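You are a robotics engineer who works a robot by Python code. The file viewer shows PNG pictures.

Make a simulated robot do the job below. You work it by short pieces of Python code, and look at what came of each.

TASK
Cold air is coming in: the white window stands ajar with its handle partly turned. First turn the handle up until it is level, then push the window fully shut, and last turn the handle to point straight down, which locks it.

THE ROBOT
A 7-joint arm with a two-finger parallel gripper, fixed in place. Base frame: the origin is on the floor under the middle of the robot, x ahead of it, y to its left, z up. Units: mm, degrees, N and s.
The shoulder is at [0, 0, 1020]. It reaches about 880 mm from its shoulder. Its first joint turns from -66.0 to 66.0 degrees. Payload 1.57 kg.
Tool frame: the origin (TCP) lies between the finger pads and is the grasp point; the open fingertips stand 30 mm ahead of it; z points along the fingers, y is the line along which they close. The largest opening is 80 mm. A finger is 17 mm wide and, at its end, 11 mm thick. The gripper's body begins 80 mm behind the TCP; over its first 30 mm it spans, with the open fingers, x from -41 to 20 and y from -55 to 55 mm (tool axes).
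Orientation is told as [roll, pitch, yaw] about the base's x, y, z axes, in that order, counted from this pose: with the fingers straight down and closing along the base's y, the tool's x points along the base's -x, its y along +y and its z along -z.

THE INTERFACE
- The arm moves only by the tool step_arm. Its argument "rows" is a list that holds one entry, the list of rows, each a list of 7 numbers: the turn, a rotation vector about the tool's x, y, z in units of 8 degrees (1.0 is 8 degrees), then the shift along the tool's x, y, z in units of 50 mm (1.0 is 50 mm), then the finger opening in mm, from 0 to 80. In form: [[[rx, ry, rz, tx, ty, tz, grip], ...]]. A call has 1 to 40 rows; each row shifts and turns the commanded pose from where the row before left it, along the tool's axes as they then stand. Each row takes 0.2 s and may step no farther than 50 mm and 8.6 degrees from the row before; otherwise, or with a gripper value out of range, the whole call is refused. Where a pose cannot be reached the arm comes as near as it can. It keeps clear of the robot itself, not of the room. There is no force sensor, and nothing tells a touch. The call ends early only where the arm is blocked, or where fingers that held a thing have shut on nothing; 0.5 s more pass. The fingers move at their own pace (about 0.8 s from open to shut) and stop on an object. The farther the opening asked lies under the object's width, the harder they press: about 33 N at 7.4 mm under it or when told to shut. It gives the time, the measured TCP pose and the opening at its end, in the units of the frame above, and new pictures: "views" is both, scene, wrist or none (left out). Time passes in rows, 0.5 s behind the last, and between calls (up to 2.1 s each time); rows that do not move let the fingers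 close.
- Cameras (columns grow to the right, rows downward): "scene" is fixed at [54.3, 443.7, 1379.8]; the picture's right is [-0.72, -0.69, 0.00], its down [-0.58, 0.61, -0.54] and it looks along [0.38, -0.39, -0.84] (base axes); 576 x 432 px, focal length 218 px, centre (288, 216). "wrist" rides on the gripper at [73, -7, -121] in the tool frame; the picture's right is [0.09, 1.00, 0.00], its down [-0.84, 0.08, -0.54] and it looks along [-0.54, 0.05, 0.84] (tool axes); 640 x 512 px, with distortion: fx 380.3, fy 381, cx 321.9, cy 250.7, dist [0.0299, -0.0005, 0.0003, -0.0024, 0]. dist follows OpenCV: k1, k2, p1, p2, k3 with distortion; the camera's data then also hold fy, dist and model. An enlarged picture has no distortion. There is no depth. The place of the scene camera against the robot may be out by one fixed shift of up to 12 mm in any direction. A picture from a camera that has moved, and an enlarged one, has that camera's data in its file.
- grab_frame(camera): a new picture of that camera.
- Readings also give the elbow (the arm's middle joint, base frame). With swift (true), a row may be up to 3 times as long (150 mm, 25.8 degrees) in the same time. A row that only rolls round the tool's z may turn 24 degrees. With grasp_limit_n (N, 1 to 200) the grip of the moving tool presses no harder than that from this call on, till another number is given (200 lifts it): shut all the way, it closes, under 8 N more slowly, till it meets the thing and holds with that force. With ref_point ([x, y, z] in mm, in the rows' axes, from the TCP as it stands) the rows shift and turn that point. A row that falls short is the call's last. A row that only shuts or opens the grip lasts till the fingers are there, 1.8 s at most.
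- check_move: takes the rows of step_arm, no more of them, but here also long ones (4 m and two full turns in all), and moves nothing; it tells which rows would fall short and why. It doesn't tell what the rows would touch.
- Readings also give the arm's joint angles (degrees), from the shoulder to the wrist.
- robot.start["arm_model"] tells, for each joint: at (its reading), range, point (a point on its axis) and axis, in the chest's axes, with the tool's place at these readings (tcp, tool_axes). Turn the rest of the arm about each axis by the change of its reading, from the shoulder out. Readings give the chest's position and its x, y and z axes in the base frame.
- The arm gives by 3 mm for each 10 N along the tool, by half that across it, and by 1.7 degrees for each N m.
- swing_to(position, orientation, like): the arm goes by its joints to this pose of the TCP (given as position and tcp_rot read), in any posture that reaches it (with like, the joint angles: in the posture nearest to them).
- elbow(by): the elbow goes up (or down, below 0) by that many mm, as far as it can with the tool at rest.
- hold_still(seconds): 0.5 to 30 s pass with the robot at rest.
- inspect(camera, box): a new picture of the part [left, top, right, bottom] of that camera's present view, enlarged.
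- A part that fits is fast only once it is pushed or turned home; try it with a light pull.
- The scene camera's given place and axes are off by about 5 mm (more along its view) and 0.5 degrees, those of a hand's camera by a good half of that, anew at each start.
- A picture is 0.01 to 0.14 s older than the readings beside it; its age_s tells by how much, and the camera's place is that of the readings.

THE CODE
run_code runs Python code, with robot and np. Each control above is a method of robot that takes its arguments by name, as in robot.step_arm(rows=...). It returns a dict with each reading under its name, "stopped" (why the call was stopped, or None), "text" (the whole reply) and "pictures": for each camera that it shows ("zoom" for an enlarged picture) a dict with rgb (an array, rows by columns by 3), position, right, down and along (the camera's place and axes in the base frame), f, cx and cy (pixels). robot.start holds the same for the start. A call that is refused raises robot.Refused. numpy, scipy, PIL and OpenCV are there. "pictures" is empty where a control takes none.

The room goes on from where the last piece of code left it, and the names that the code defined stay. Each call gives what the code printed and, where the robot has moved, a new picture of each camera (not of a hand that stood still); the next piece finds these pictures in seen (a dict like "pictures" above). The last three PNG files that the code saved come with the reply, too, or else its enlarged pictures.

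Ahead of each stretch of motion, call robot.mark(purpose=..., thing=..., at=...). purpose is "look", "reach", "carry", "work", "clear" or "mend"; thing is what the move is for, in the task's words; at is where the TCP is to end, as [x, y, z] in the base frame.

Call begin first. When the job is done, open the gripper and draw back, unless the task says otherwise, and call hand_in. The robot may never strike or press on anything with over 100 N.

Request:
begin()

```text
The code runs in /workdir/runs/start0.
clock: 0.0
position: [257.6, 323.9, 1069.1]
tcp_rot: [0.0, -0.1, 0.0]
width: 80.2
joint angles: [-51.5, 11.6, 9.9, 88.5, 0.0, 70.0, 51.6]
elbow: [82.7, 102.4, 1360.7]
chest position: [0.2, 0.3, 1020.0]
chest axes: [[1.0, -0.0002, 0.0], [0.0002, 1.0, 0.0], [0.0, 0.0, 1.0]]
at 0 s; pictures: scene, wrist
```

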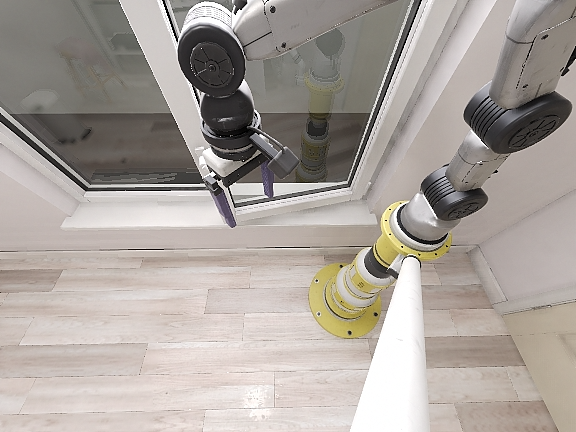

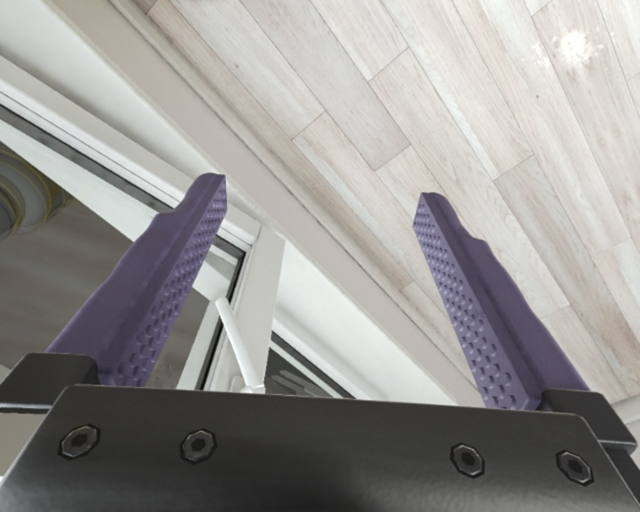

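```python
import json
from PIL import Image
s=robot.start
for k,v in s.items():
    if k!='pictures': print(k, v)
for k,p in s['pictures'].items():
    print(k,{a:b for a,b in p.items() if a!='rgb'})
z=robot.inspect(camera='scene',box=[140,80,332,224])
Image.fromarray(z['pictures']['zoom']['rgb']).save('a.png')
print({a:b for a,b in z['pictures']['zoom'].items() if a!='rgb'},z['pictures']['zoom']['rgb'].shape)
z2=robot.inspect(camera='wrist',box=[140,240,340,400])
Image.fromarray(z2['pictures']['zoom']['rgb']).save('b.png')
z3=robot.inspect(camera='scene',box=[0,0,576,432])
Image.fromarray(z3['pictures']['zoom']['rgb']).save('c.png')
```

```text
stopped None
text clock: 0.0
position: [257.6, 323.9, 1069.1]
tcp_rot: [0.0, -0.1, 0.0]
width: 80.2
joint angles: [-51.5, 11.6, 9.9, 88.5, 0.0, 70.0, 51.6]
elbow: [82.7, 102.4, 1360.7]
chest position: [0.2, 0.3, 1020.0]
chest axes: [[1.0, -0.0002, 0.0], [0.0002, 1.0, 0.0], [0.0, 0.0, 1.0]]
clock 0.0
position [257.6, 323.9, 1069.1]
tcp_rot [0.0, -0.1, 0.0]
width 80.2
joint angles [-51.5, 11.6, 9.9, 88.5, 0.0, 70.0, 51.6]
elbow [82.7, 102.4, 1360.7]
chest position [0.2, 0.3, 1020.0]
chest axes [[1.0, -0.0002, 0.0], [0.0002, 1.0, 0.0], [0.0, 0.0, 1.0]]
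arm_model {'at': [-51.55, 11.59, 9.88, 88.55, 0.0, 69.97, 51.56], 'range': [[-64.0, 64.0], [-84.0, 118.0], [-26.0, 95.0], [2.0, 147.0], [-164.0, 164.0], [-115.0, 115.0], [-172.0, 172.0]], 'point': [[0.0, 0.0, -118.0], [0.0, 0.0, 0.0], [23.1, 29.1, 181.0], [81.7, 102.9, 342.5], [142.1, 179.0, 337.6], [257.5, 324.3, 270.0], [257.5, 324.3, 204.0]], 'axis': [[0.0, 0.0, -1.0], [-0.7831, 0.6218, 0.0], [-0.7831, 0.6218, 0.0], [-0.7831, 0.6218, 0.0], [0.5843, 0.7358, -0.3424], [-0.7831, 0.6218, 0.0], [0.0001, 0.0002, -1.0]], 'slides': [False, False, False, False, False, False, False], 'tcp': [257.5, 324.3, 49.0], 'tool_axes': [[-1.0, 0.0001, -0.0001], [0.0001, 1.0, 0.0002], [0.0001, 0.0002, -1.0]]}
scene {'position': array([  54.3,  443.7, 1379.8]), 'right': array([-0.7205, -0.6934,  0.    ]), 'down': array([-0.5831,  0.6059, -0.5412]), 'along': array([ 0.3753, -0.39  , -0.8409]), 'f': 218.3, 'cx': 288.0, 'cy': 216.0, 'age_s': 0.031}
wrist {'position': array([ 183.3,  317.7, 1189.7]), 'right': array([-8.93e-02,  9.96e-01, -4.00e-04]), 'down': array([0.8372, 0.0753, 0.5417]), 'along': array([ 0.5396,  0.048 , -0.8406]), 'f': 380.3, 'cx': 321.9, 'cy': 250.7, 'fy': 381.0, 'dist': array([ 0.0299, -0.0005,  0.0003, -0.0024,  0.    ]), 'model': 'radial', 'age_s': 0.033}
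{'position': array([  54.3,  443.7, 1379.8]), 'right': array([-0.7205, -0.6934,  0.    ]), 'down': array([-0.5831,  0.6059, -0.5412]), 'along': array([ 0.3753, -0.39  , -0.8409]), 'f': 654.9, 'cx': 444.0, 'cy': 408.0, 'age_s': 0.031} (432, 576, 3)
at 0 s; pictures: a.png, b.png, c.png
```

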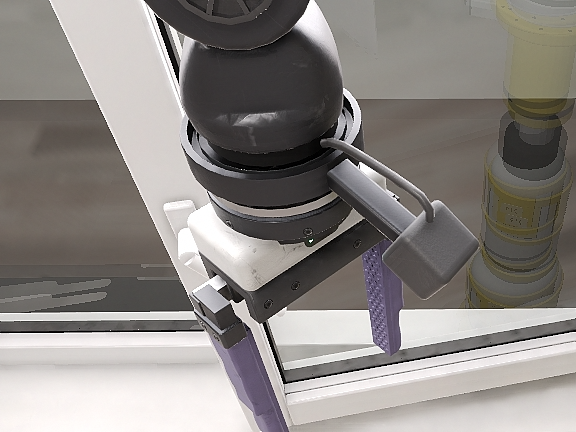

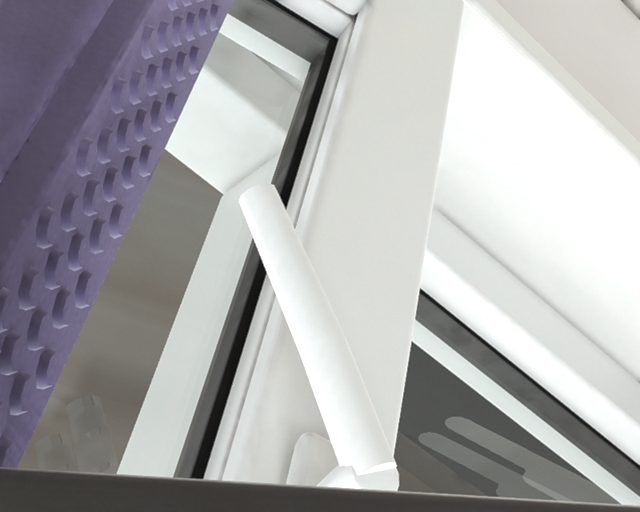

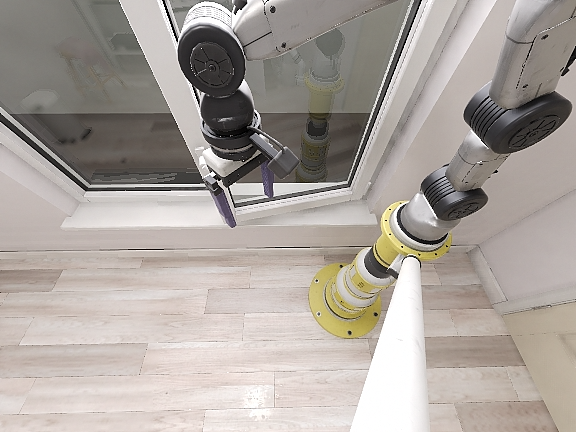

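```python
def zoom(cam,box,name=None):
    z=robot.inspect(camera=cam,box=box)['pictures']['zoom']
    if name: Image.fromarray(z['rgb']).save(name)
    return z
za=zoom('scene',[170,130,266,202],'a.png')
zb=zoom('scene',[200,160,392,304],'b.png')
zc=zoom('wrist',[200,280,340,392],'c.png')
for z in (za,zb,zc): print({a:b for a,b in z.items() if a!='rgb'})
```

```text
{'position': array([  54.3,  443.7, 1379.8]), 'right': array([-0.7205, -0.6934,  0.    ]), 'down': array([-0.5831,  0.6059, -0.5412]), 'along': array([ 0.3753, -0.39  , -0.8409]), 'f': 1309.8, 'cx': 708.0, 'cy': 516.0, 'age_s': 0.031}
{'position': array([  54.3,  443.7, 1379.8]), 'right': array([-0.7205, -0.6934,  0.    ]), 'down': array([-0.5831,  0.6059, -0.5412]), 'along': array([ 0.3753, -0.39  , -0.8409]), 'f': 654.9, 'cx': 264.0, 'cy': 168.0, 'age_s': 0.031}
{'position': array([ 183.3,  317.7, 1189.7]), 'right': array([-8.93e-02,  9.96e-01, -4.00e-04]), 'down': array([0.8372, 0.0753, 0.5417]), 'along': array([ 0.5396,  0.048 , -0.8406]), 'f': 1746.8, 'cx': 556.6, 'cy': -133.6, 'age_s': 0.033}
at 0 s; pictures: a.png, b.png, c.png
```

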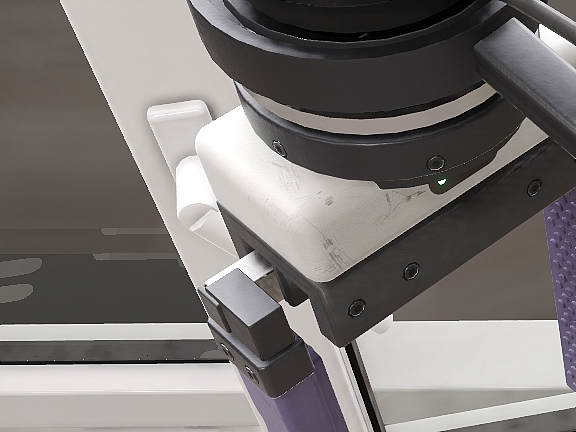

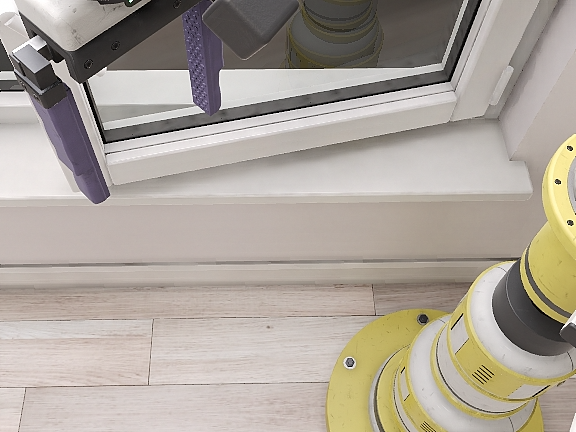

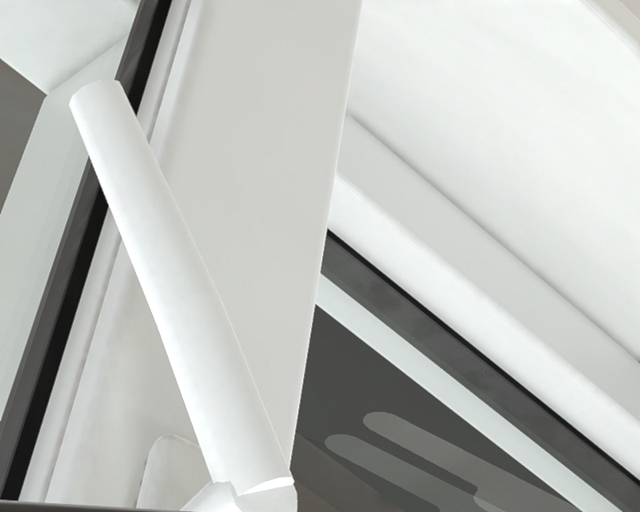

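```python
import cv2
np.set_printoptions(precision=3,suppress=True)
def ray(p,uv):
    u,v=uv
    if 'dist' in p:
        K=np.array([[p['f'],0,p['cx']],[0,p['fy'],p['cy']],[0,0,1]])
        x,y=cv2.undistortPoints(np.array([[[u,v]]],float),K,np.array(p['dist']))[0,0]
    else:
        x=(u-p['cx'])/p['f'];y=(v-p['cy'])/p.get('fy',p['f'])
    d=np.array(p['along'])+x*np.array(p['right'])+y*np.array(p['down'])
    return np.array(p['position'],float),d/np.linalg.norm(d)
def tri(*rs):
    A=np.zeros((3,3));b=np.zeros(3)
    for o,d in rs:
        M=np.eye(3)-np.outer(d,d);A+=M;b+=M@o
    X=np.linalg.solve(A,b)
    return X,[round(float(np.linalg.norm(np.cross(X-o,d))),1) for o,d in rs]
def proj(p,X):
    d=np.array(X,float)-p['position'];c=np.array([d@p['right'],d@p['down'],d@p['along']])
    if 'dist' in p:
        K=np.array([[p['f'],0,p['cx']],[0,p['fy'],p['cy']],[0,0,1]])
        return cv2.projectPoints(c[None],np.zeros(3),np.zeros(3),K,np.array(p['dist']))[0].ravel()
    return np.array([p['cx']+p['f']*c[0]/c[2],p['cy']+p.get('fy',p['f'])*c[1]/c[2]])
def onplane(r,P,n):
    o,d=r;n=np.array(n,float);return o+d*((np.array(P)-o)@n)/(d@n)
w2=z2['pictures']['zoom']
print('tip',tri(ray(za,(380,328)),ray(zc,(95,90))))
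print('neck',tri(ray(za,(197,215)),ray(zc,(265,490))))
print('glass corner',tri(ray(zb,(105,142)),ray(w2,(337,38))))
print('sash corner',tri(ray(zb,(75,191)),ray(s['pictures']['wrist'],(285,239))))
print('sash joint',tri(ray(zb,(112,185)),ray(s['pictures']['wrist'],(261,223))))
zd=zoom('wrist',[200,190,325,290],'a.png')
ze=zoom('scene',[208,180,272,228],'b.png')
zf=zoom('scene',[320,140,416,212],'c.png')
```

```text
tip (array([561.266, 202.111, 764.692]), [6.5, 6.5])
neck (array([584.414, 272.133, 892.152]), [6.0, 6.0])
glass corner (array([564.486, 219.712, 634.901]), [9.3, 9.3])
sash corner (array([571.346, 283.51 , 571.924]), [10.1, 10.1])
sash joint (array([538.134, 240.135, 576.725]), [10.8, 10.8])
at 0 s; pictures: a.png, b.png, c.png
```

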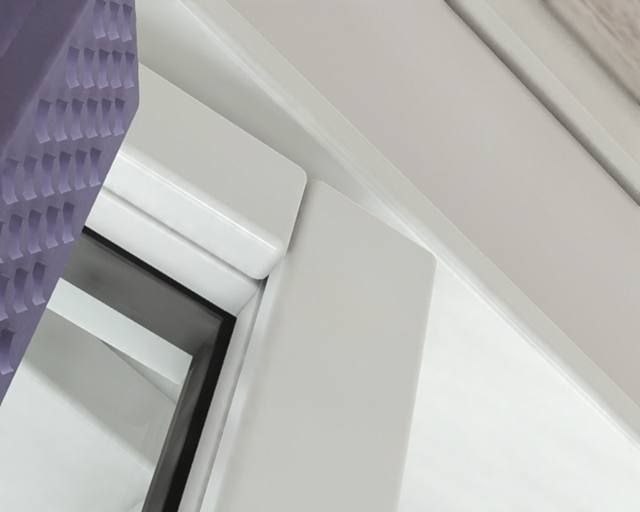

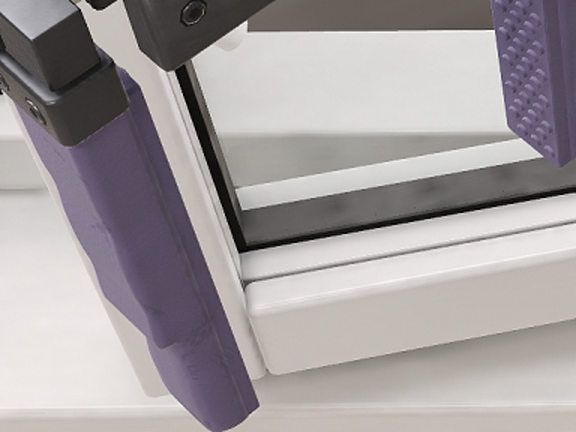

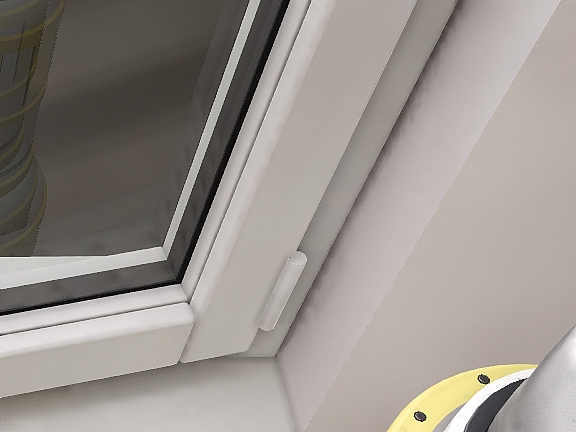

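```python
S=s['pictures']['scene'];W=s['pictures']['wrist']
for sg in (1,-1):
    for dx in(-8,8):
        for yy in (40,51):
            X=[257.6+dx,323.9+sg*yy,1039.1]
            print(X,proj(ze,X),proj(W,X))
print(proj(S,[0,0,0]))
for uv in [(0,261),(280,255),(470,253),(0,318),(300,313),(0,415),(340,405)]:
    print(uv,onplane(ray(S,uv),[0,0,0],[0,0,1]))
zg=zoom('scene',[215,175,295,235],'a.png')
zh=zoom('wrist',[160,120,480,376],'b.png')
zi=zoom('scene',[290,250,410,340],'c.png')
```

```text
[249.60000000000002, 363.9, 1039.1] [290.884 435.357] [414.712 198.348]
[249.60000000000002, 374.9, 1039.1] [247.363 470.462] [439.731 200.396]
[265.6, 363.9, 1039.1] [240.314 387.492] [406.913 230.462]
[265.6, 374.9, 1039.1] [196.905 421.537] [430.687 232.333]
[249.60000000000002, 283.9, 1039.1] [580.793 201.516] [227.949 182.619]
[249.60000000000002, 272.9, 1039.1] [617.338 172.039] [201.312 180.314]
[265.6, 283.9, 1039.1] [529.842 160.419] [229.604 216.358]
[265.6, 272.9, 1039.1] [566.385 131.759] [204.364 214.329]
[345.659 300.726]
(0, 261) [1800.879 1384.887    0.   ]
(280, 255) [492.162  66.453   0.   ]
(470, 253) [-425.378 -836.641    0.   ]
(0, 318) [1383.16  1462.866    0.   ]
(300, 313) [152.036 240.963   0.   ]
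(0, 415) [ 875.712 1557.595    0.   ]
(340, 405) [-263.04   411.462    0.   ]
at 0 s; pictures: a.png, b.png, c.png
```

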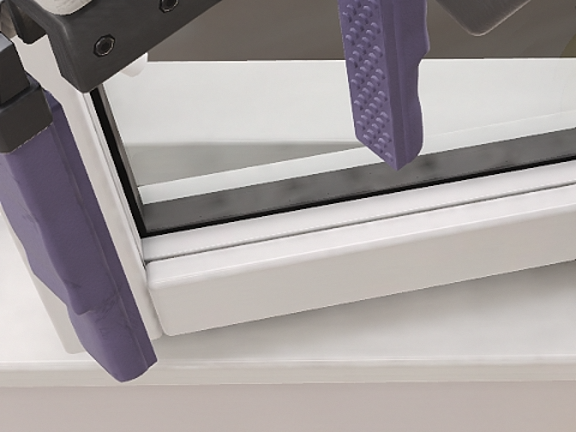

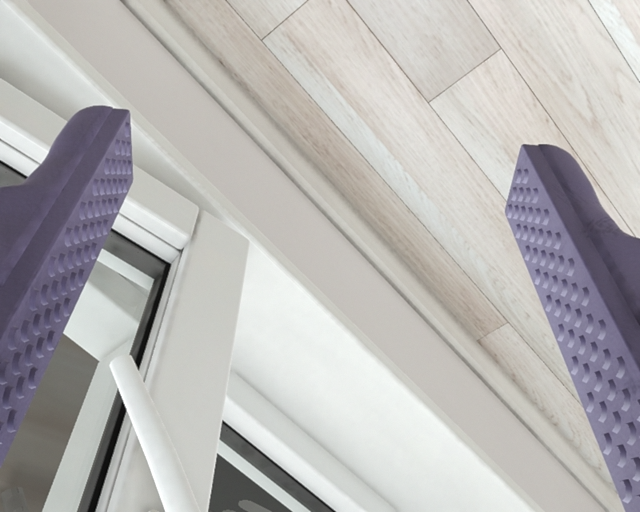

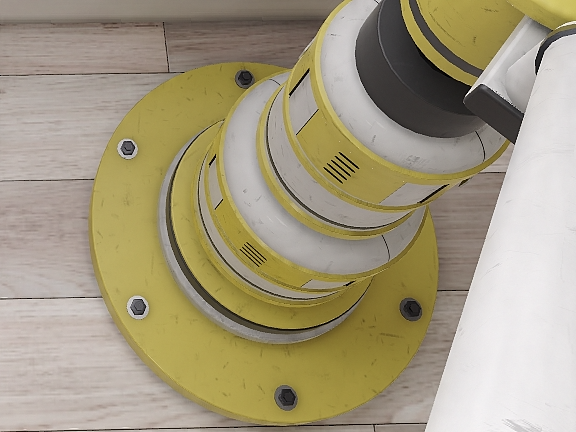

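```python
for uv in [(325,111),(292,139),(409,47),(368,81),(411,144),(375,171),(533,155),(493,178),(414,281),(400,290)]:
    X=onplane(ray(W,uv),[0,0,0],[0,0,1]);print(uv,X,proj(S,X))
zj=zoom('scene',[120,240,312,384],'a.png')
zk=zoom('wrist',[280,20,560,244],'b.png')
zl=zoom('scene',[40,150,200,270],'c.png')
```

```text
(325, 111) [450.196 350.803   0.   ] [252.161 290.593]
(292, 139) [542.77 255.92   0.  ] [253.836 269.641]
(409, 47) [262.756 565.629   0.   ] [244.973 344.139]
(368, 81) [357.087 466.566   0.   ] [247.616 316.789]
(411, 144) [524.898 629.526   0.   ] [207.215 316.988]
(375, 171) [622.551 531.393   0.   ] [211.357 292.367]
(533, 155) [ 526.68  1023.008    0.   ] [142.279 377.483]
(493, 178) [612.589 923.121   0.   ] [152.409 347.348]
(414, 281) [1055.052  757.906    0.   ] [142.976 270.615]
(400, 290) [1104.24   712.265    0.   ] [146.033 260.765]
at 0 s; pictures: a.png, b.png, c.png
```

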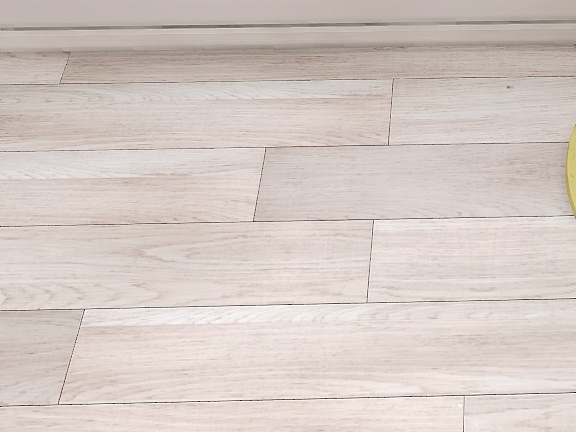

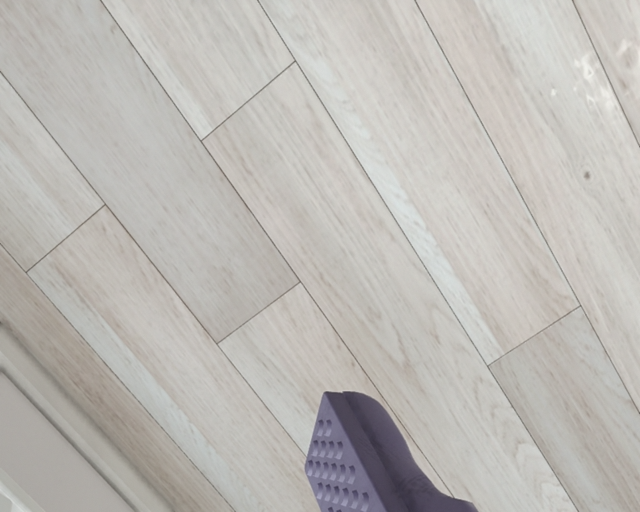

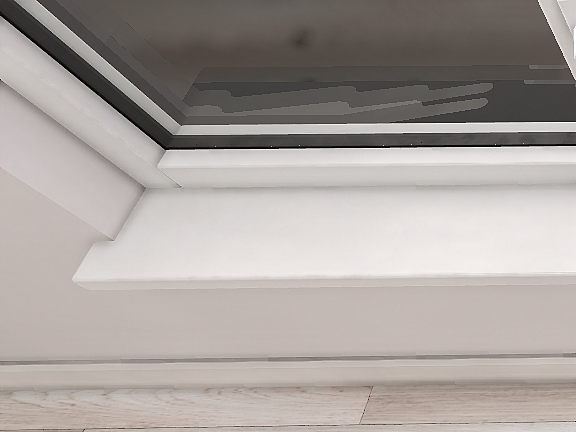

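```python
from scipy.optimize import least_squares
from scipy.spatial.transform import Rotation as Rot
def adj(p,c):
    q=dict(p);M=np.array([p['right'],p['down'],p['along']]).T
    U,_,Vt=np.linalg.svd(M);M=U@Vt
    q['position']=np.array(p['position'])+M@c[:3]
    M=M@Rot.from_rotvec(np.radians(c[3:])).as_matrix()
    q['right'],q['down'],q['along']=M.T
    return q
floor=[((393,78),(27,272)),((388.5,145),(105,205)),((266,148),(217.5,344)),((253.5,221.5),(300,282)),((373,219.5),(201.5,140)),((367.5,302.5),(295.5,61.5)),((84.5,309),(488,366)),((58.5,404),(580.5,306))]
free={'gask':[(ze,(240,252),0),(zd,(236,317),1)],
 'joint':[(ze,(267,374),0),(zd,(309,177),1)],
 'railtop':[(ze,(243,283),0),(zd,(264,280),1)],
 'corner':[(ze,(147,398),0),(zd,(437,255),1)]}
known=[(zg,(392,170),0,[249.1,283.0,1039.1]),(zg,(157,360),0,[249.1,364.8,1039.1]),(zg,(357,139),0,[266.1,283.0,1039.1]),
 (zh,(523,145),1,[249.1,364.8,1039.1]),(zh,(506,212),1,[266.1,364.8,1039.1]),(zh,(129,110),1,[249.1,283,1039.1]),(zh,(132,180),1,[266.1,283,1039.1])]
def res(x):
    c=[x[:6],x[6:12]];r=[]
    r+=list(c[0]/[8,8,9,.5,.5,.5])+list(c[1]/[2,2,3,.3,.3,.3])
    for a,b in floor:
        r+=list((onplane(ray(adj(zj,c[0]),a),[0,0,0],[0,0,1])-onplane(ray(adj(zk,c[1]),b),[0,0,0],[0,0,1]))[:2]/3)
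    for k,obs in free.items():
        (o1,d1),(o2,d2)=[ray(adj(p,c[i]),uv) for p,uv,i in obs]
        n=np.cross(d1,d2);r.append((o1-o2)@n/np.linalg.norm(n)/1.5)
    for p,uv,i,X in known:
        o,d=ray(adj(p,c[i]),uv);r+=list(np.cross(np.array(X)-o,d)/1.5)
    return np.array(r)
sol=least_squares(res,np.zeros(12));print(sol.x,sol.cost);cs,cw=sol.x[:6],sol.x[6:]
P={}
for k,obs in free.items():
    P[k],e=tri(*[ray(adj(p,[cs,cw][i]),uv) for p,uv,i in obs]);print(k,P[k],e)
print('tip',tri(ray(adj(za,cs),(380,328)),ray(adj(zc,cw),(95,90))))
print('neck',tri(ray(adj(za,cs),(197,215)),ray(adj(zc,cw),(265,490))))
for k,uv in (('gask',(181,284)),('joint',(181,362)),('railtop',(190,303)),('corner',(247,351))):
    X=onplane(ray(adj(zf,cs),uv),P[k],[0,0,1]);d=P[k]-X;print(k,X,np.linalg.norm(d),np.degrees(np.arctan2(d[1],d[0])))
for uv in [(165,149),(576,145)]:
    print(onplane(ray(adj(zl,cs),uv),P['gask'],[0,0,1]))
for uv in [(0,310.5),(575,298)]:
    print(onplane(ray(adj(zj,cs),uv),[0,0,0],[0,0,1]))
```

```text
[ 3.177  4.252  0.613 -0.329  0.37  -0.071 -0.604  1.514  2.192 -0.227
 -0.027 -0.083] 4.50424089376694
gask [592.705 209.37  584.304] [0.3, 0.3]
joint [572.122 226.441 512.458] [0.1, 0.1]
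railtop [576.491 219.855 584.213] [0.4, 0.4]
corner [601.318 278.624 517.116] [0.3, 0.3]
tip (array([529.408, 212.562, 795.43 ]), [1.0, 1.0])
neck (array([546.957, 278.655, 917.692]), [0.5, 0.5])
gask [ 294.801 -241.911  584.304] 540.7416793529279 56.57002574285019
joint [ 268.844 -235.442  512.458] 552.5517410956776 56.71069207412557
railtop [ 278.702 -231.056  584.213] 540.3695663217319 56.55857049886843
corner [ 235.107 -278.853  517.116] 667.0015461574794 56.69872196046641
[1156.859  625.754  584.304]
[786.006 257.92  584.304]
[ 737.987 1031.644    0.   ]
[ -0.881 296.262   0.   ]
at 0 s; pictures: none, as the robot has not moved
```

```python
R0=np.diag([-1.,1,-1])
def Rof(rpy): return Rot.from_euler('xyz',rpy,degrees=True).as_matrix()@R0
def rpyof(R): return Rot.from_matrix(R@R0.T).as_euler('xyz',degrees=True)
am=s['arm_model']
def fk(q):
    T=np.eye(4);pts=[]
    for i in range(7):
        a=np.array(am['axis'][i]);a=a/np.linalg.norm(a);p=np.array(am['point'][i])
        pts.append((T@np.r_[p,1])[:3]+[0,0,1020])
        R=Rot.from_rotvec(a*np.radians(q[i]-am['at'][i])).as_matrix()
        M=np.eye(4);M[:3,:3]=R;M[:3,3]=p-R@p;T=T@M
    return (T@np.r_[am['tcp'],1])[:3]+[0,0,1020],T[:3,:3]@np.array(am['tool_axes']).T,pts
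def ik(p,R,q0):
    def f(q):
        pp,RR,_=fk(q);return np.r_[pp-p,300*Rot.from_matrix(RR@R.T).as_rotvec(),0.01*(q-q0)]
    lo,hi=np.array(am['range']).T
    r=least_squares(f,np.clip(q0,lo+.01,hi-.01),bounds=(lo,hi));return r.x,np.linalg.norm(r.fun[:6])
def axes(az):
    a=np.radians(az);return np.array([np.cos(a),np.sin(a),0]),np.array([-np.sin(a),np.cos(a),0])
Z=np.array([0,0,1.])
def lever(az,th):
    u,n=axes(az);t=np.radians(th);return -np.sin(t)*u-np.cos(t)*Z
def Rtool(az,th,sg=1):
    u,n=axes(az);x=sg*lever(az,th);z=-n;return np.array([x,np.cross(z,x),z]).T
def mkrows(p0,Ra,poses):
    rows=[];p=np.array(p0,float);R=Ra
    for pp,RR,g in poses:
        rv=np.degrees(Rot.from_matrix(R.T@RR).as_rotvec())/8;t=R.T@(pp-p)/50
        rows.append([float(v) for v in (*rv,*t,g)]);p=pp;R=RR
    return rows
piv=np.array([553,274,915.]);hinge=np.array([235,-279,915.])
for sg in (1,-1):
    q=np.array(am['at'])
    for az,th,off in [(56.6,30,110),(56.6,30,0),(56.6,90,0),(44.8,90,0),(44.8,45,0),(44.8,0,0),(44.8,0,100)]:
        pv=hinge+Rot.from_euler('z',az-56.6,degrees=True).apply(piv-hinge)
        p=pv+75*lever(az,th)+off*axes(az)[1]
        q,e=ik(p,Rtool(az,th,sg),q);print(sg,az,th,off,p.round(),q.round(),round(e,1))
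```

```text
1 56.6 30 110 [441. 303. 850.] [-59.  58.  29.  67. -88.  91. 124.] 0.0
1 56.6 30 0 [532. 243. 850.] [-46.  59.  28.  65. -99.  85. 123.] 0.0
1 56.6 90 0 [512. 211. 915.] [ -46.   48.   25.   83. -100.   86.   67.] 0.0
1 44.8 90 0 [606. 144. 915.] [-34.  59.  17.  67. -99.  83.  54.] 0.0
1 44.8 45 0 [622. 160. 862.] [-34.  69.  18.  54. -98.  83.  96.] 0.0
1 44.8 0 0 [659. 197. 840.] [-35.  85.  10.  31. -96.  82. 127.] 0.0
1 44.8 0 100 [589. 268. 840.] [-44.  82.  13.  35. -90.  90. 130.] 0.0
-1 56.6 30 110 [441. 303. 850.] [-59.  65.  14.  78. -88.  91. -53.] 0.0
-1 56.6 30 0 [532. 243. 850.] [-46.  66.  13.  76. -99.  86. -54.] 0.0
-1 56.6 90 0 [512. 211. 915.] [ -46.   55.   11.   92. -100.   86. -111.] 0.0
-1 44.8 90 0 [606. 144. 915.] [ -34.   65.    5.   75.  -99.   84. -125.] 0.0
-1 44.8 45 0 [622. 160. 862.] [-34.  74.   6.  63. -98.  84. -82.] 0.0
-1 44.8 0 0 [659. 197. 840.] [-35.  89.  -0.  40. -96.  82. -51.] 0.0
-1 44.8 0 100 [589. 268. 840.] [-44.  86.   1.  44. -90.  90. -49.] 0.0
at 0 s; pictures: none, as the robot has not moved
```

```python
def ease(N,a=0.25):
    t=np.linspace(0,1,N+1)[1:];v=1/(1-a)
    return np.where(t<a,v*t*t/(2*a),np.where(t>1-a,1-v*(1-t)**2/(2*a),v*(t-a/2)))
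def line(p0,Ra,p1,Rb,N,g0,g1=None):
    g1=g0 if g1 is None else g1
    rv=Rot.from_matrix(Ra.T@Rb).as_rotvec()
    return [(p0+(p1-p0)*t,Ra@Rot.from_rotvec(rv*t).as_matrix(),g0+(g1-g0)*t) for t in ease(N)]
cp=np.array(s['position']);cR=Rof(s['tcp_rot'])
p1=np.array([443,305,855.]);R1=Rtool(56.6,30)
poses=line(cp,cR,p1,R1,16,80)
rows=mkrows(cp,cR,poses)
q=np.array(am['at'])
for pp,RR,g in poses[::3]:
    q,e=ik(pp,RR,q);print(q.round(),round(e,1))
c=robot.check_move(rows=[rows]);print(c['text'])
```

```text
[-52.  12.  10.  89.  -1.  69.  52.] 0.0
[-56.  14.  13.  90. -17.  64.  64.] 0.0
[-60.  20.  21.  89. -44.  61.  87.] 0.0
[-62.  31.  28.  83. -67.  69. 109.] 0.0
[-60.  49.  30.  72. -83.  84. 121.] 0.0
[-59.  57.  29.  66. -88.  91. 123.] 0.0
every row is in reach
at 0 s; pictures: scene, wrist
```

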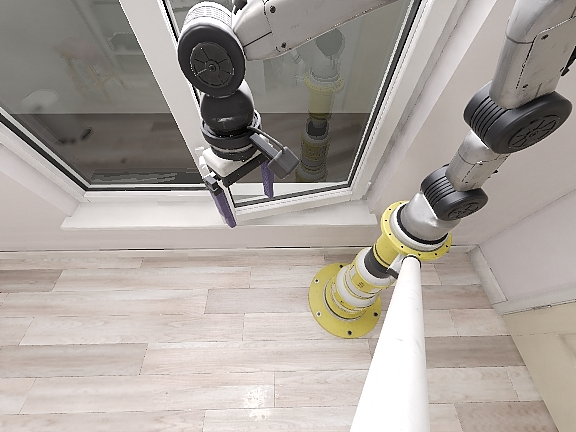

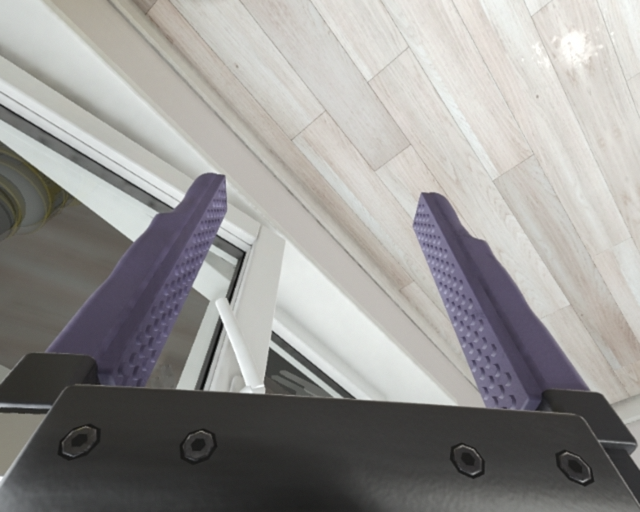

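```python
robot.mark(purpose='reach',thing='window handle',at=p1.tolist())
r1=robot.step_arm(rows=[rows],views='both');print(r1['text'],r1['stopped'])
cp,cR=p1,R1
print(rpyof(cR))
```

```text
clock: 3.7
position: [442.2, 305.9, 854.7]
tcp_rot: [-90.2, -60.0, 56.9]
width: 80.2
joint angles: [-58.8, 57.8, 29.0, 66.3, -88.0, 91.1, 123.2]
elbow: [177.3, 290.8, 1099.1]
joints allow a turn about the tool's z of: [50.0, -300.0]
chest position: [0.2, 0.3, 1020.0]
chest axes: [[1.0, 0.0, 0.0], [0.0, 1.0, 0.0], [0.0, 0.0, 1.0]] None
[-90.  -60.   56.6]
at 4 s; pictures: scene, wrist
```

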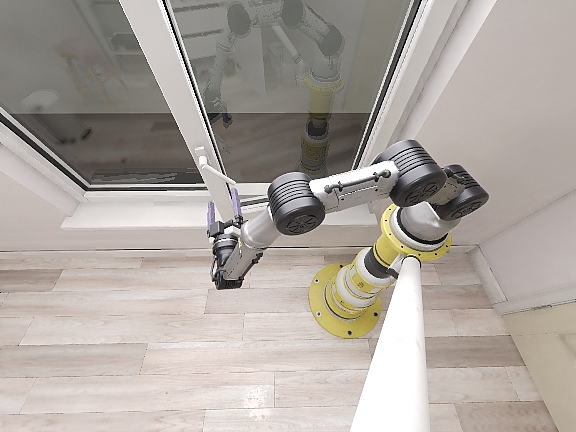

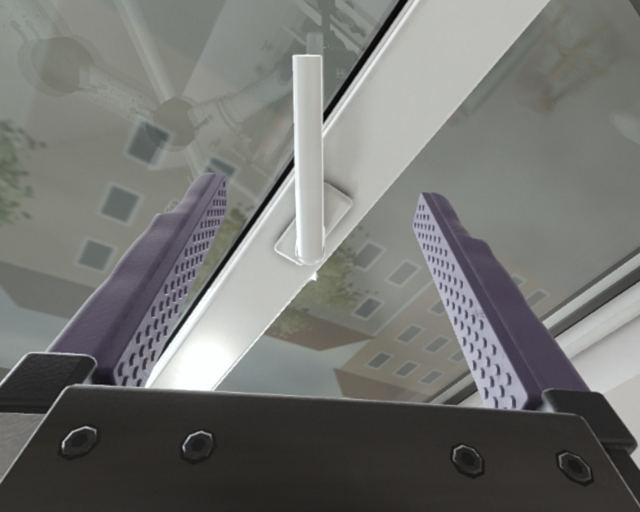

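```python
W1=r1['pictures']['wrist'];S1=r1['pictures']['scene']
ya=zoom('scene',[175,138,255,198],'a.png')
yb=zoom('wrist',[245,170,385,282],'b.png')
yc=zoom('wrist',[170,40,470,280],'c.png')
print({a:b for a,b in yb.items() if a!='rgb'})
```

```text
{'position': array([319.4, 336.4, 794. ]), 'right': array([ 0.452,  0.68 , -0.578]), 'down': array([-0.187,  0.706,  0.684]), 'along': array([ 0.873, -0.201,  0.445]), 'f': 1740.7, 'cx': 351.0, 'cy': 368.5, 'age_s': 0.055}
at 4 s; pictures: a.png, b.png, c.png
```

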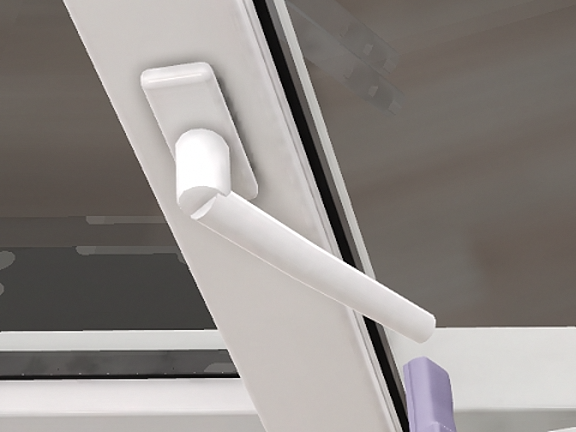

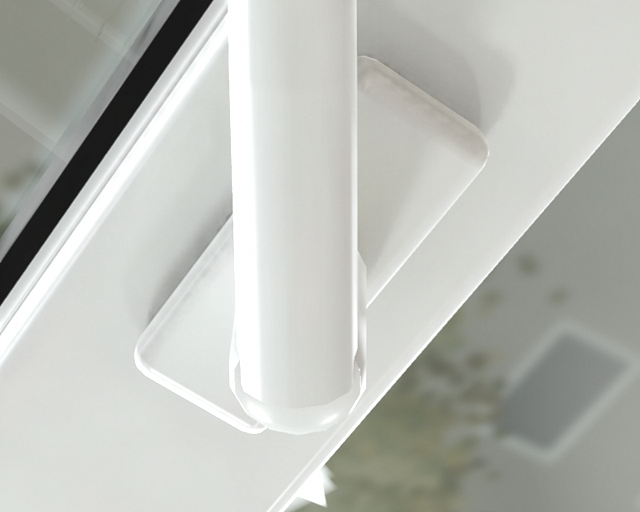

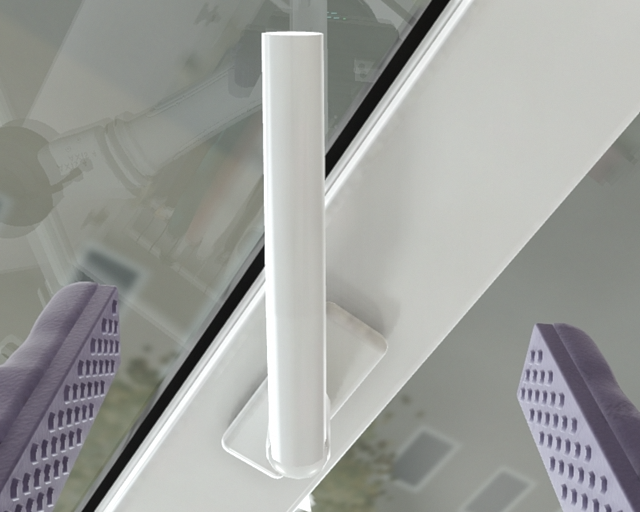

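```python
free.update({'tipU':[(ya,(435,319),0),(zc,(70,100),1),(yc,(262,35),1)],
'tipL':[(ya,(423,342),0),(zc,(120,83),1),(yc,(322,35),1)],
'neck':[(ya,(197,203),0),(yb,(298,388),1)],
'rosTR':[(ya,(210,70),0),(yb,(136,358),1)],
'rosTL':[(ya,(141,78),0),(yb,(258,432),1)],
'rosBR':[(ya,(257,195),0),(yb,(364,66),1),(zc,(162,437),1)]})
keys=list(free)
def res(x):
    c=[x[:6],x[6:12]];r=[]
    r+=list(c[0]/[8,8,9,.5,.5,.5])+list(c[1]/[2,2,3,.3,.3,.3])
    for a,b in floor:
        r+=list((onplane(ray(adj(zj,c[0]),a),[0,0,0],[0,0,1])-onplane(ray(adj(zk,c[1]),b),[0,0,0],[0,0,1]))[:2]/5)
    for k,obs in free.items():
        rs=[ray(adj(p,c[i]),uv) for p,uv,i in obs];X,_=tri(*rs)
        for o,d in rs: r+=list(np.cross(X-o,d)/1.2)
    for p,uv,i,X in known:
        o,d=ray(adj(p,c[i]),uv);r+=list(np.cross(np.array(X)-o,d)/2)
    return np.array(r)
sol=least_squares(res,np.zeros(12));print(sol.x,sol.cost);cs,cw=sol.x[:6],sol.x[6:]
u,n=axes(56.6)
for k,obs in free.items():
    P[k],e=tri(*[ray(adj(p,[cs,cw][i]),uv) for p,uv,i in obs]);print(k,P[k],e,'u,n',round(P[k]@u,1),round(P[k]@n,1))
for k,uv in (('gask',(181,284)),('joint',(181,362)),('railtop',(190,303)),('corner',(247,351))):
    X=onplane(ray(adj(zf,cs),uv),P[k],[0,0,1]);d=P[k]-X;print(k,X,np.linalg.norm(d),np.degrees(np.arctan2(d[1],d[0])))
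a,b=[onplane(ray(adj(zl,cs),uv),P['gask'],[0,0,1]) for uv in [(165,149),(576,145)]];print(a,b,np.degrees(np.arctan2(*(a-b)[1::-1])))
a,b=[onplane(ray(adj(zj,cs),uv),[0,0,0],[0,0,1]) for uv in [(0,310.5),(575,298)]];print(a,b,np.degrees(np.arctan2(*(a-b)[1::-1])))
tip=(P['tipU']+P['tipL'])/2;d=tip-P['neck'];print(d@u,d@n,d[2],np.degrees(np.arctan2(-d@u,-d[2])),np.linalg.norm(d))
# the free edge of the stile as a vertical line
for p,c,uv in [(ya,cs,(60,0)),(ya,cs,(265,431)),(zc,cw,(362,0)),(zc,cw,(293,470)),(yc,cw,(639,115)),(yc,cw,(340,462))]:
    o,dd=ray(adj(p,c),uv);print([round(onplane((o,dd),n*nn,n)@u,1) for nn in (-340,-350,-360)])
```

```text
[ 4.181  4.114 -2.396 -0.335  0.221 -0.291 -1.219  1.09   1.421 -0.263
  0.188 -0.263] 7.162838211319448
gask [594.989 211.015 582.015] [0.1, 0.1] u,n 503.7 -380.6
joint [573.526 228.369 510.995] [0.1, 0.1] u,n 506.4 -353.1
railtop [578.554 221.51  582.061] [0.7, 0.7] u,n 503.4 -361.1
corner [603.242 280.759 514.685] [0.6, 0.6] u,n 566.5 -349.1
tipU [508.183 214.739 825.52 ] [0.7, 0.5, 0.5] u,n 459.0 -306.0
tipL [509.312 225.782 816.317] [1.6, 0.3, 1.4] u,n 468.9 -300.9
neck [545.971 282.12  920.376] [0.9, 0.9] u,n 536.1 -300.5
rosTR [569.457 249.167 953.042] [0.5, 0.5] u,n 521.5 -338.2
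rosTL [584.029 271.202 953.77 ] [0.4, 0.4] u,n 547.9 -338.3
rosBR [570.098 249.403 885.321] [0.4, 0.4, 0.5] u,n 522.0 -338.7
gask [ 297.689 -244.369  582.015] 543.8399506544782 56.861283057207864
joint [ 271.223 -236.984  510.995] 554.9236183914484 56.99138935421671
railtop [ 281.404 -233.408  582.061] 543.367621717497 56.847658694115054
corner [ 237.749 -281.574  514.685] 670.6744685903294 56.97783905625091
[1161.091  632.562  582.015] [789.599 260.737 582.015] 45.02561409186839
[ 734.822 1036.605    0.   ] [ -2.073 296.376   0.   ] 45.129296713224484
-72.13385484988251 -2.9770368982397053 -99.4579746379735 35.952239103306276 122.89851294171619
[np.float64(563.9), np.float64(567.0), np.float64(570.0)]
[np.float64(563.9), np.float64(567.0), np.float64(570.1)]
[np.float64(561.4), np.float64(566.8), np.float64(572.3)]
[np.float64(562.4), np.float64(567.8), np.float64(573.3)]
[np.float64(561.9), np.float64(566.0), np.float64(570.0)]
[np.float64(563.6), np.float64(567.7), np.float64(571.9)]
at 4 s; pictures: none, as the robot has not moved
```

```python
for c in (cw,np.zeros(6)):
    a=onplane(ray(adj(yc,c),(292,35)),n*-301,n);b=onplane(ray(adj(yb,c),(298,388)),n*-300,n);d=a-b
    print(a@u,a[2],b@u,b[2],np.degrees(np.arctan2(-d@u,-d[2])))
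AZ0=56.8
piv=535.3*u-300*n+919.8*Z
hinge=np.array([235,-286,919.8])
RG=70
def pivot(az): return hinge+Rot.from_euler('z',az-AZ0,degrees=True).apply(piv-hinge)
def gpose(az,th,off=2): return pivot(az)+RG*lever(az,th)+off*axes(az)[1],Rtool(az,th)
TH0=35.7
pg,Rg=gpose(AZ0,TH0);print(pg)
# line up across during the first half, go straight in after that
nn=axes(AZ0)[1];dp=pg-cp;dn=(dp@nn)*nn;dl=dp-dn;rv=Rot.from_matrix(cR.T@Rg).as_rotvec()
poses=[]
for t in ease(8):
    k=min(1,t/0.6);poses.append((cp+dn*t+dl*k,cR@Rot.from_rotvec(rv*k).as_matrix(),80-36*t))
robot.mark(purpose='reach',thing='window handle',at=pg.tolist())
r2=robot.step_arm(rows=[mkrows(cp,cR,poses)],views='both');print(r2['text'],r2['stopped'])
cp,cR=pg,Rg
def err(r):
    e=cR.T@(np.array(r['position'])-cp);a=np.degrees(Rot.from_matrix(cR.T@Rof(r['tcp_rot'])).as_rotvec());print('offset from aim (tool axes)',e,'turn',a,'width',r['width'])
err(r2)
xa=zoom('scene',[175,138,271,210],'a.png')
```

```text
464.34587805753586 820.5987430475021 534.9701413104444 919.9839905975133 35.39802501504932
463.6188495007777 817.8251206005268 533.6420512865355 917.5177718865732 35.083851973904295
[521.086 248.665 862.954]
clock: 6.0
position: [520.5, 249.8, 862.4]
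tcp_rot: [-89.7, -54.3, 56.4]
width: 42.8
joint angles: [-47.8, 56.5, 28.8, 67.4, -97.9, 85.7, 117.1]
elbow: [230.0, 252.4, 1108.7]
joints allow a turn about the tool's z of: [60.0, -290.0]
chest position: [0.2, 0.3, 1020.0]
chest axes: [[1.0, 0.0, 0.0], [0.0, 1.0, 0.0], [0.0, 0.0, 1.0]] None
offset from aim (tool axes) [ 0.083  0.834 -1.112] turn [0.025 0.233 0.001] width 42.8
at 6 s; pictures: scene, wrist, a.png
```

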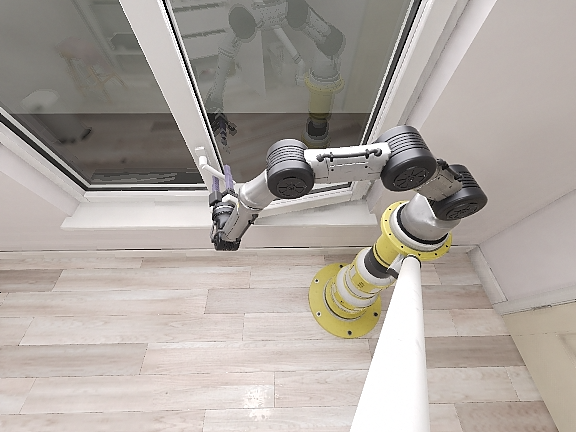

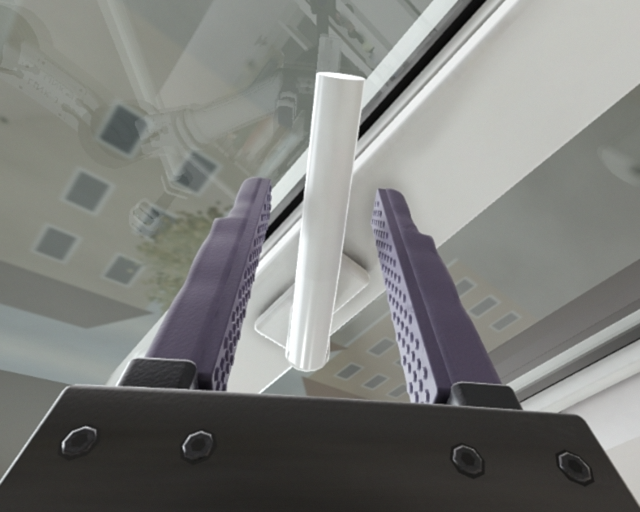

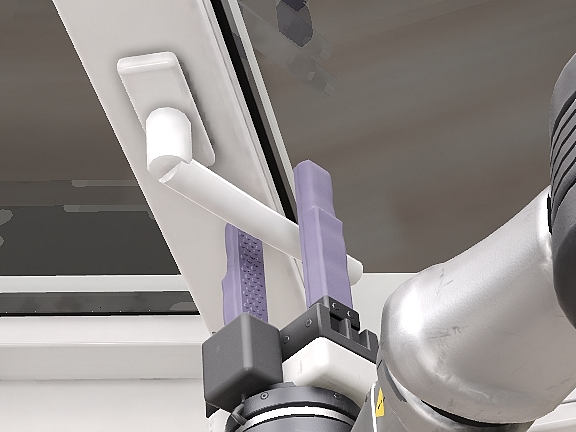

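```python
W2=r2['pictures']['wrist']
xb=zoom('wrist',[230,245,410,389],'b.png')
xc=zoom('wrist',[220,50,445,230],'c.png')
for k in ('tipU','tipL','neck','rosTR'): print(k,proj(adj(W2,cw),P[k]),proj(adj(xb,cw),P[k]),proj(adj(xc,cw),P[k]))
pm=np.array(r2['position']);Rm=Rof(r2['tcp_rot'])
for t in ([0,0,0],[-70,0,2],[53,0,5],[8.5,21.4,30],[8.5,-21.4,30]): print(t,proj(adj(W2,cw),pm+Rm@t),proj(adj(xc,cw),pm+Rm@t),proj(adj(xa,cs),pm+Rm@t))
```

```text
tipU [320.111  81.926] [ 320.393 -575.496] [284.631  91.065]
tipL [364.753  83.524] [ 478.564 -570.018] [411.268  95.45 ]
neck [310.442 361.362] [285.686 413.408] [256.843 882.816]
rosTR [256.125 327.682] [ 92.806 293.979] [102.416 787.197]
[0, 0, 0] [327.812 237.944] [306.061 532.496] [281.842 241.821]
[-70, 0, 2] [311.696 362.205] [260.414 885.2  ] [166.977 172.027]
[53, 0, 5] [346.311  79.886] [358.946  85.255] [356.848 279.254]
[8.5, 21.4, 30] [378.854 188.549] [451.609 392.02 ] [264.448 229.569]
[8.5, -21.4, 30] [278.136 179.117] [164.782 365.447] [318.207 186.916]
at 6 s; pictures: b.png, c.png
```

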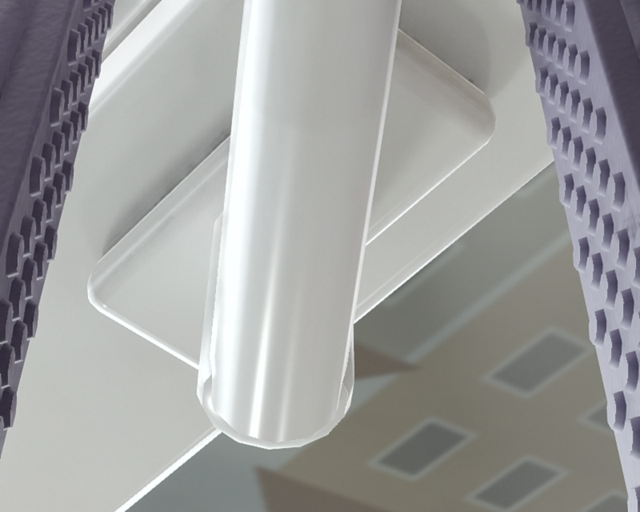

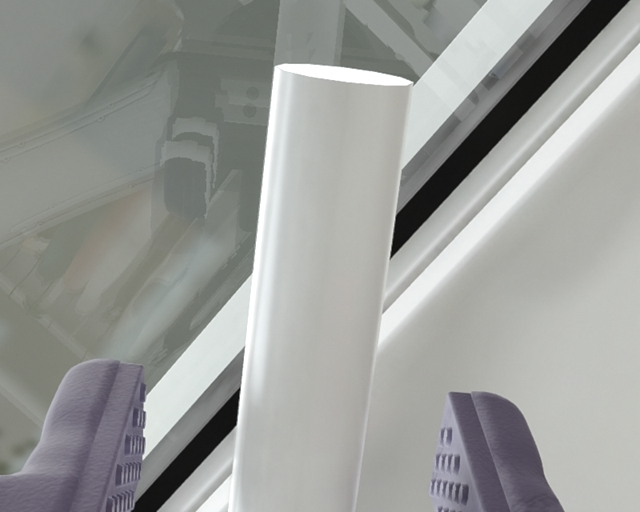

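```python
p90,R90=gpose(AZ0,90)
robot.mark(purpose='reach',thing='window handle',at=cp.tolist())
r3=robot.step_arm(rows=[[[0,0,0,0,0,0,0]]]);err(r3)
if 10<r3['width']<24 and not r3['stopped']:
    poses=[(*gpose(AZ0,TH0+(90-TH0)*t),0) for t in ease(12)]
    robot.mark(purpose='work',thing='window handle: turn up until level',at=p90.tolist())
    r4=robot.step_arm(rows=[mkrows(cp,cR,poses)],views='both');print(r4['text'],r4['stopped'])
    cp,cR=p90,R90;err(r4)
    va=zoom('scene',[170,120,290,210],'a.png')
```

```text
offset from aim (tool axes) [ 0.034  0.902 -1.167] turn [0.025 0.233 0.101] width 16.6
clock: 9.3
position: [504.7, 227.6, 905.4]
tcp_rot: [-88.5, -1.0, 57.6]
width: 19.7
joint angles: [-47.5, 48.4, 26.2, 81.0, -98.6, 84.5, 67.0]
elbow: [218.7, 241.0, 1165.7]
joints allow a turn about the tool's z of: [110.0, -240.0]
chest position: [0.7, 0.7, 1020.0]
chest axes: [[1.0, 0.0, -0.0005], [0.0, 1.0, -0.0004], [0.0005, 0.0004, 1.0]] None
offset from aim (tool axes) [-2.553 14.4   -2.177] turn [-1.507 -0.813  0.989] width 19.7
at 9 s; pictures: scene, wrist, a.png
```

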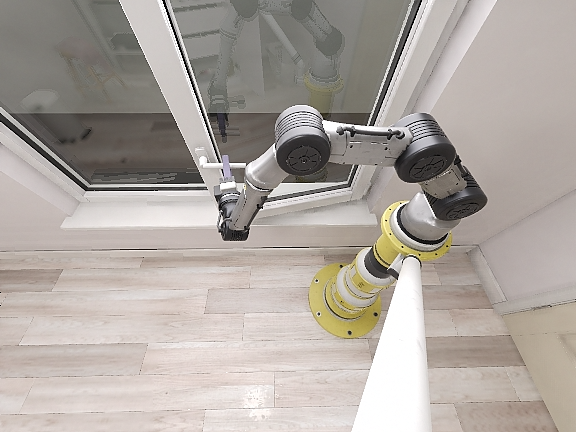

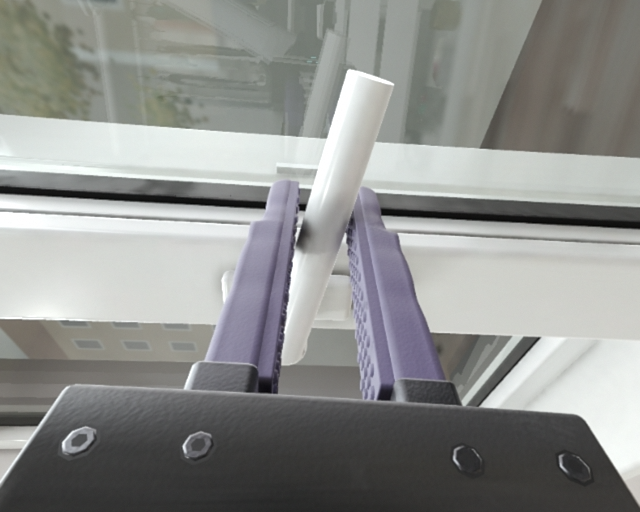

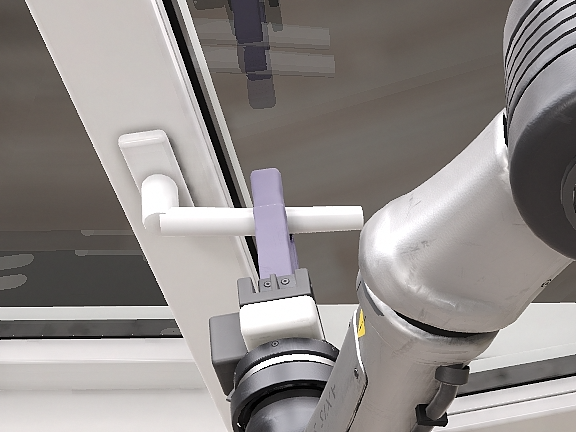

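```python
g=robot.grab_frame(camera='wrist');print(g['text']);print({k:v for k,v in g.items() if k not in('pictures','text')})
print(g['pictures']['wrist']['position'],r4['pictures']['wrist']['position'])
for r in (r1,r2,r3,r4):
    p,R,_=fk(np.array(r['joint angles']));print(r['joint angles'],p,np.array(r['position'])-p,np.degrees(Rot.from_matrix(R.T@Rof(r['tcp_rot'])).as_rotvec()))
q,e=ik(cp,cR,np.array(r4['joint angles']));print(q-np.array(r4['joint angles']))
vb=zoom('wrist',[250,50,450,210],'b.png')
vc=zoom('wrist',[200,230,400,390],'c.png')
va=zoom('scene',[180,135,260,195],'a.png')
```

```text
taken
{'stopped': None, 'taken': ''}
[362.6 230.7 913.1] [362.6 230.7 913.1]
[-58.8, 57.8, 29.0, 66.3, -88.0, 91.1, 123.2] [443.    305.257 854.456] [-0.8    0.643  0.244] [-0.168 -0.128 -0.072]
[-47.8, 56.5, 28.8, 67.4, -97.9, 85.7, 117.1] [520.225 248.796 862.83 ] [ 0.275  1.004 -0.43 ] [0.14  0.046 0.191]
[-47.8, 56.5, 28.8, 67.3, -97.8, 85.7, 117.2] [520.324 248.828 862.992] [ 0.176  1.072 -0.592] [ 0.085 -0.031  0.085]
[-47.5, 48.4, 26.2, 81.0, -98.6, 84.5, 67.0] [504.019 228.123 905.828] [ 0.681 -0.523 -0.428] [-0.018 -0.037 -0.107]
[ 0.345 -0.896 -0.381  0.512 -0.148  1.418 -1.842]
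at 9 s; pictures: b.png, c.png, a.png
```

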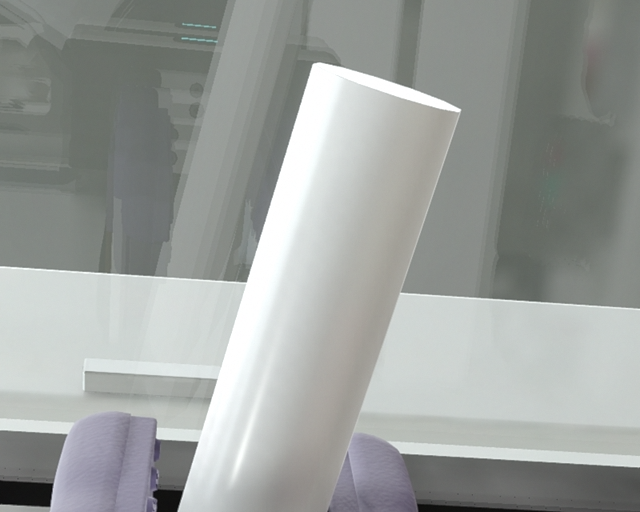

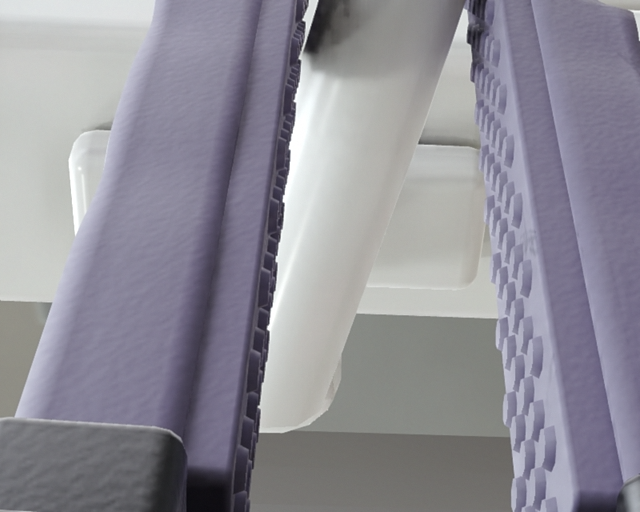

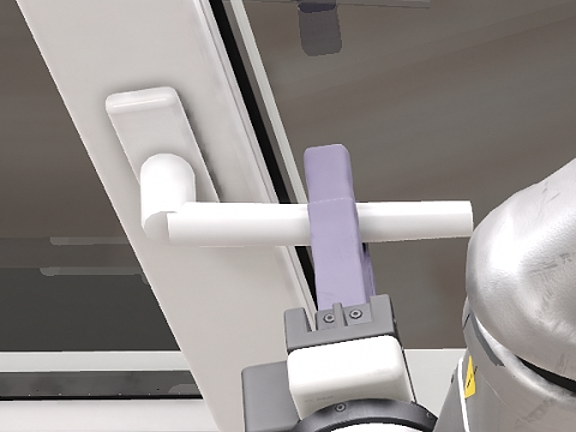

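```python
nn=axes(AZ0)[1];uu=axes(AZ0)[0]
a=onplane(ray(adj(vb,cw),(388,88)),piv+0*nn,nn);d=a-piv;print('lever',np.degrees(np.arctan2(-d@uu,-d[2])),np.linalg.norm(d))
pn=cp+4*Z
robot.mark(purpose='work',thing='window handle: turn up until level',at=p90.tolist())
r5=robot.step_arm(rows=[mkrows(cp,cR,line(cp,cR,pn,cR,2,0))],views='both');print(r5['text'],r5['stopped'])
cp=pn;err(r5)
```

```text
lever 78.18419021273479 123.96477459192509
clock: 10.0
position: [503.9, 227.7, 906.4]
tcp_rot: [-88.3, 0.0, 57.5]
width: 19.6
joint angles: [-47.5, 48.1, 26.1, 81.3, -98.5, 84.3, 65.9]
elbow: [219.5, 237.6, 1168.7]
joints allow a turn about the tool's z of: [110.0, -240.0]
chest position: [0.7, 0.7, 1020.0]
chest axes: [[1.0, 0.0, -0.0005], [0.0, 1.0, -0.0004], [0.0005, 0.0004, 1.0]] None
offset from aim (tool axes) [-2.199 17.4   -2.901] turn [-1.7  -0.7  -0.01] width 19.6
at 10 s; pictures: scene, wrist
```

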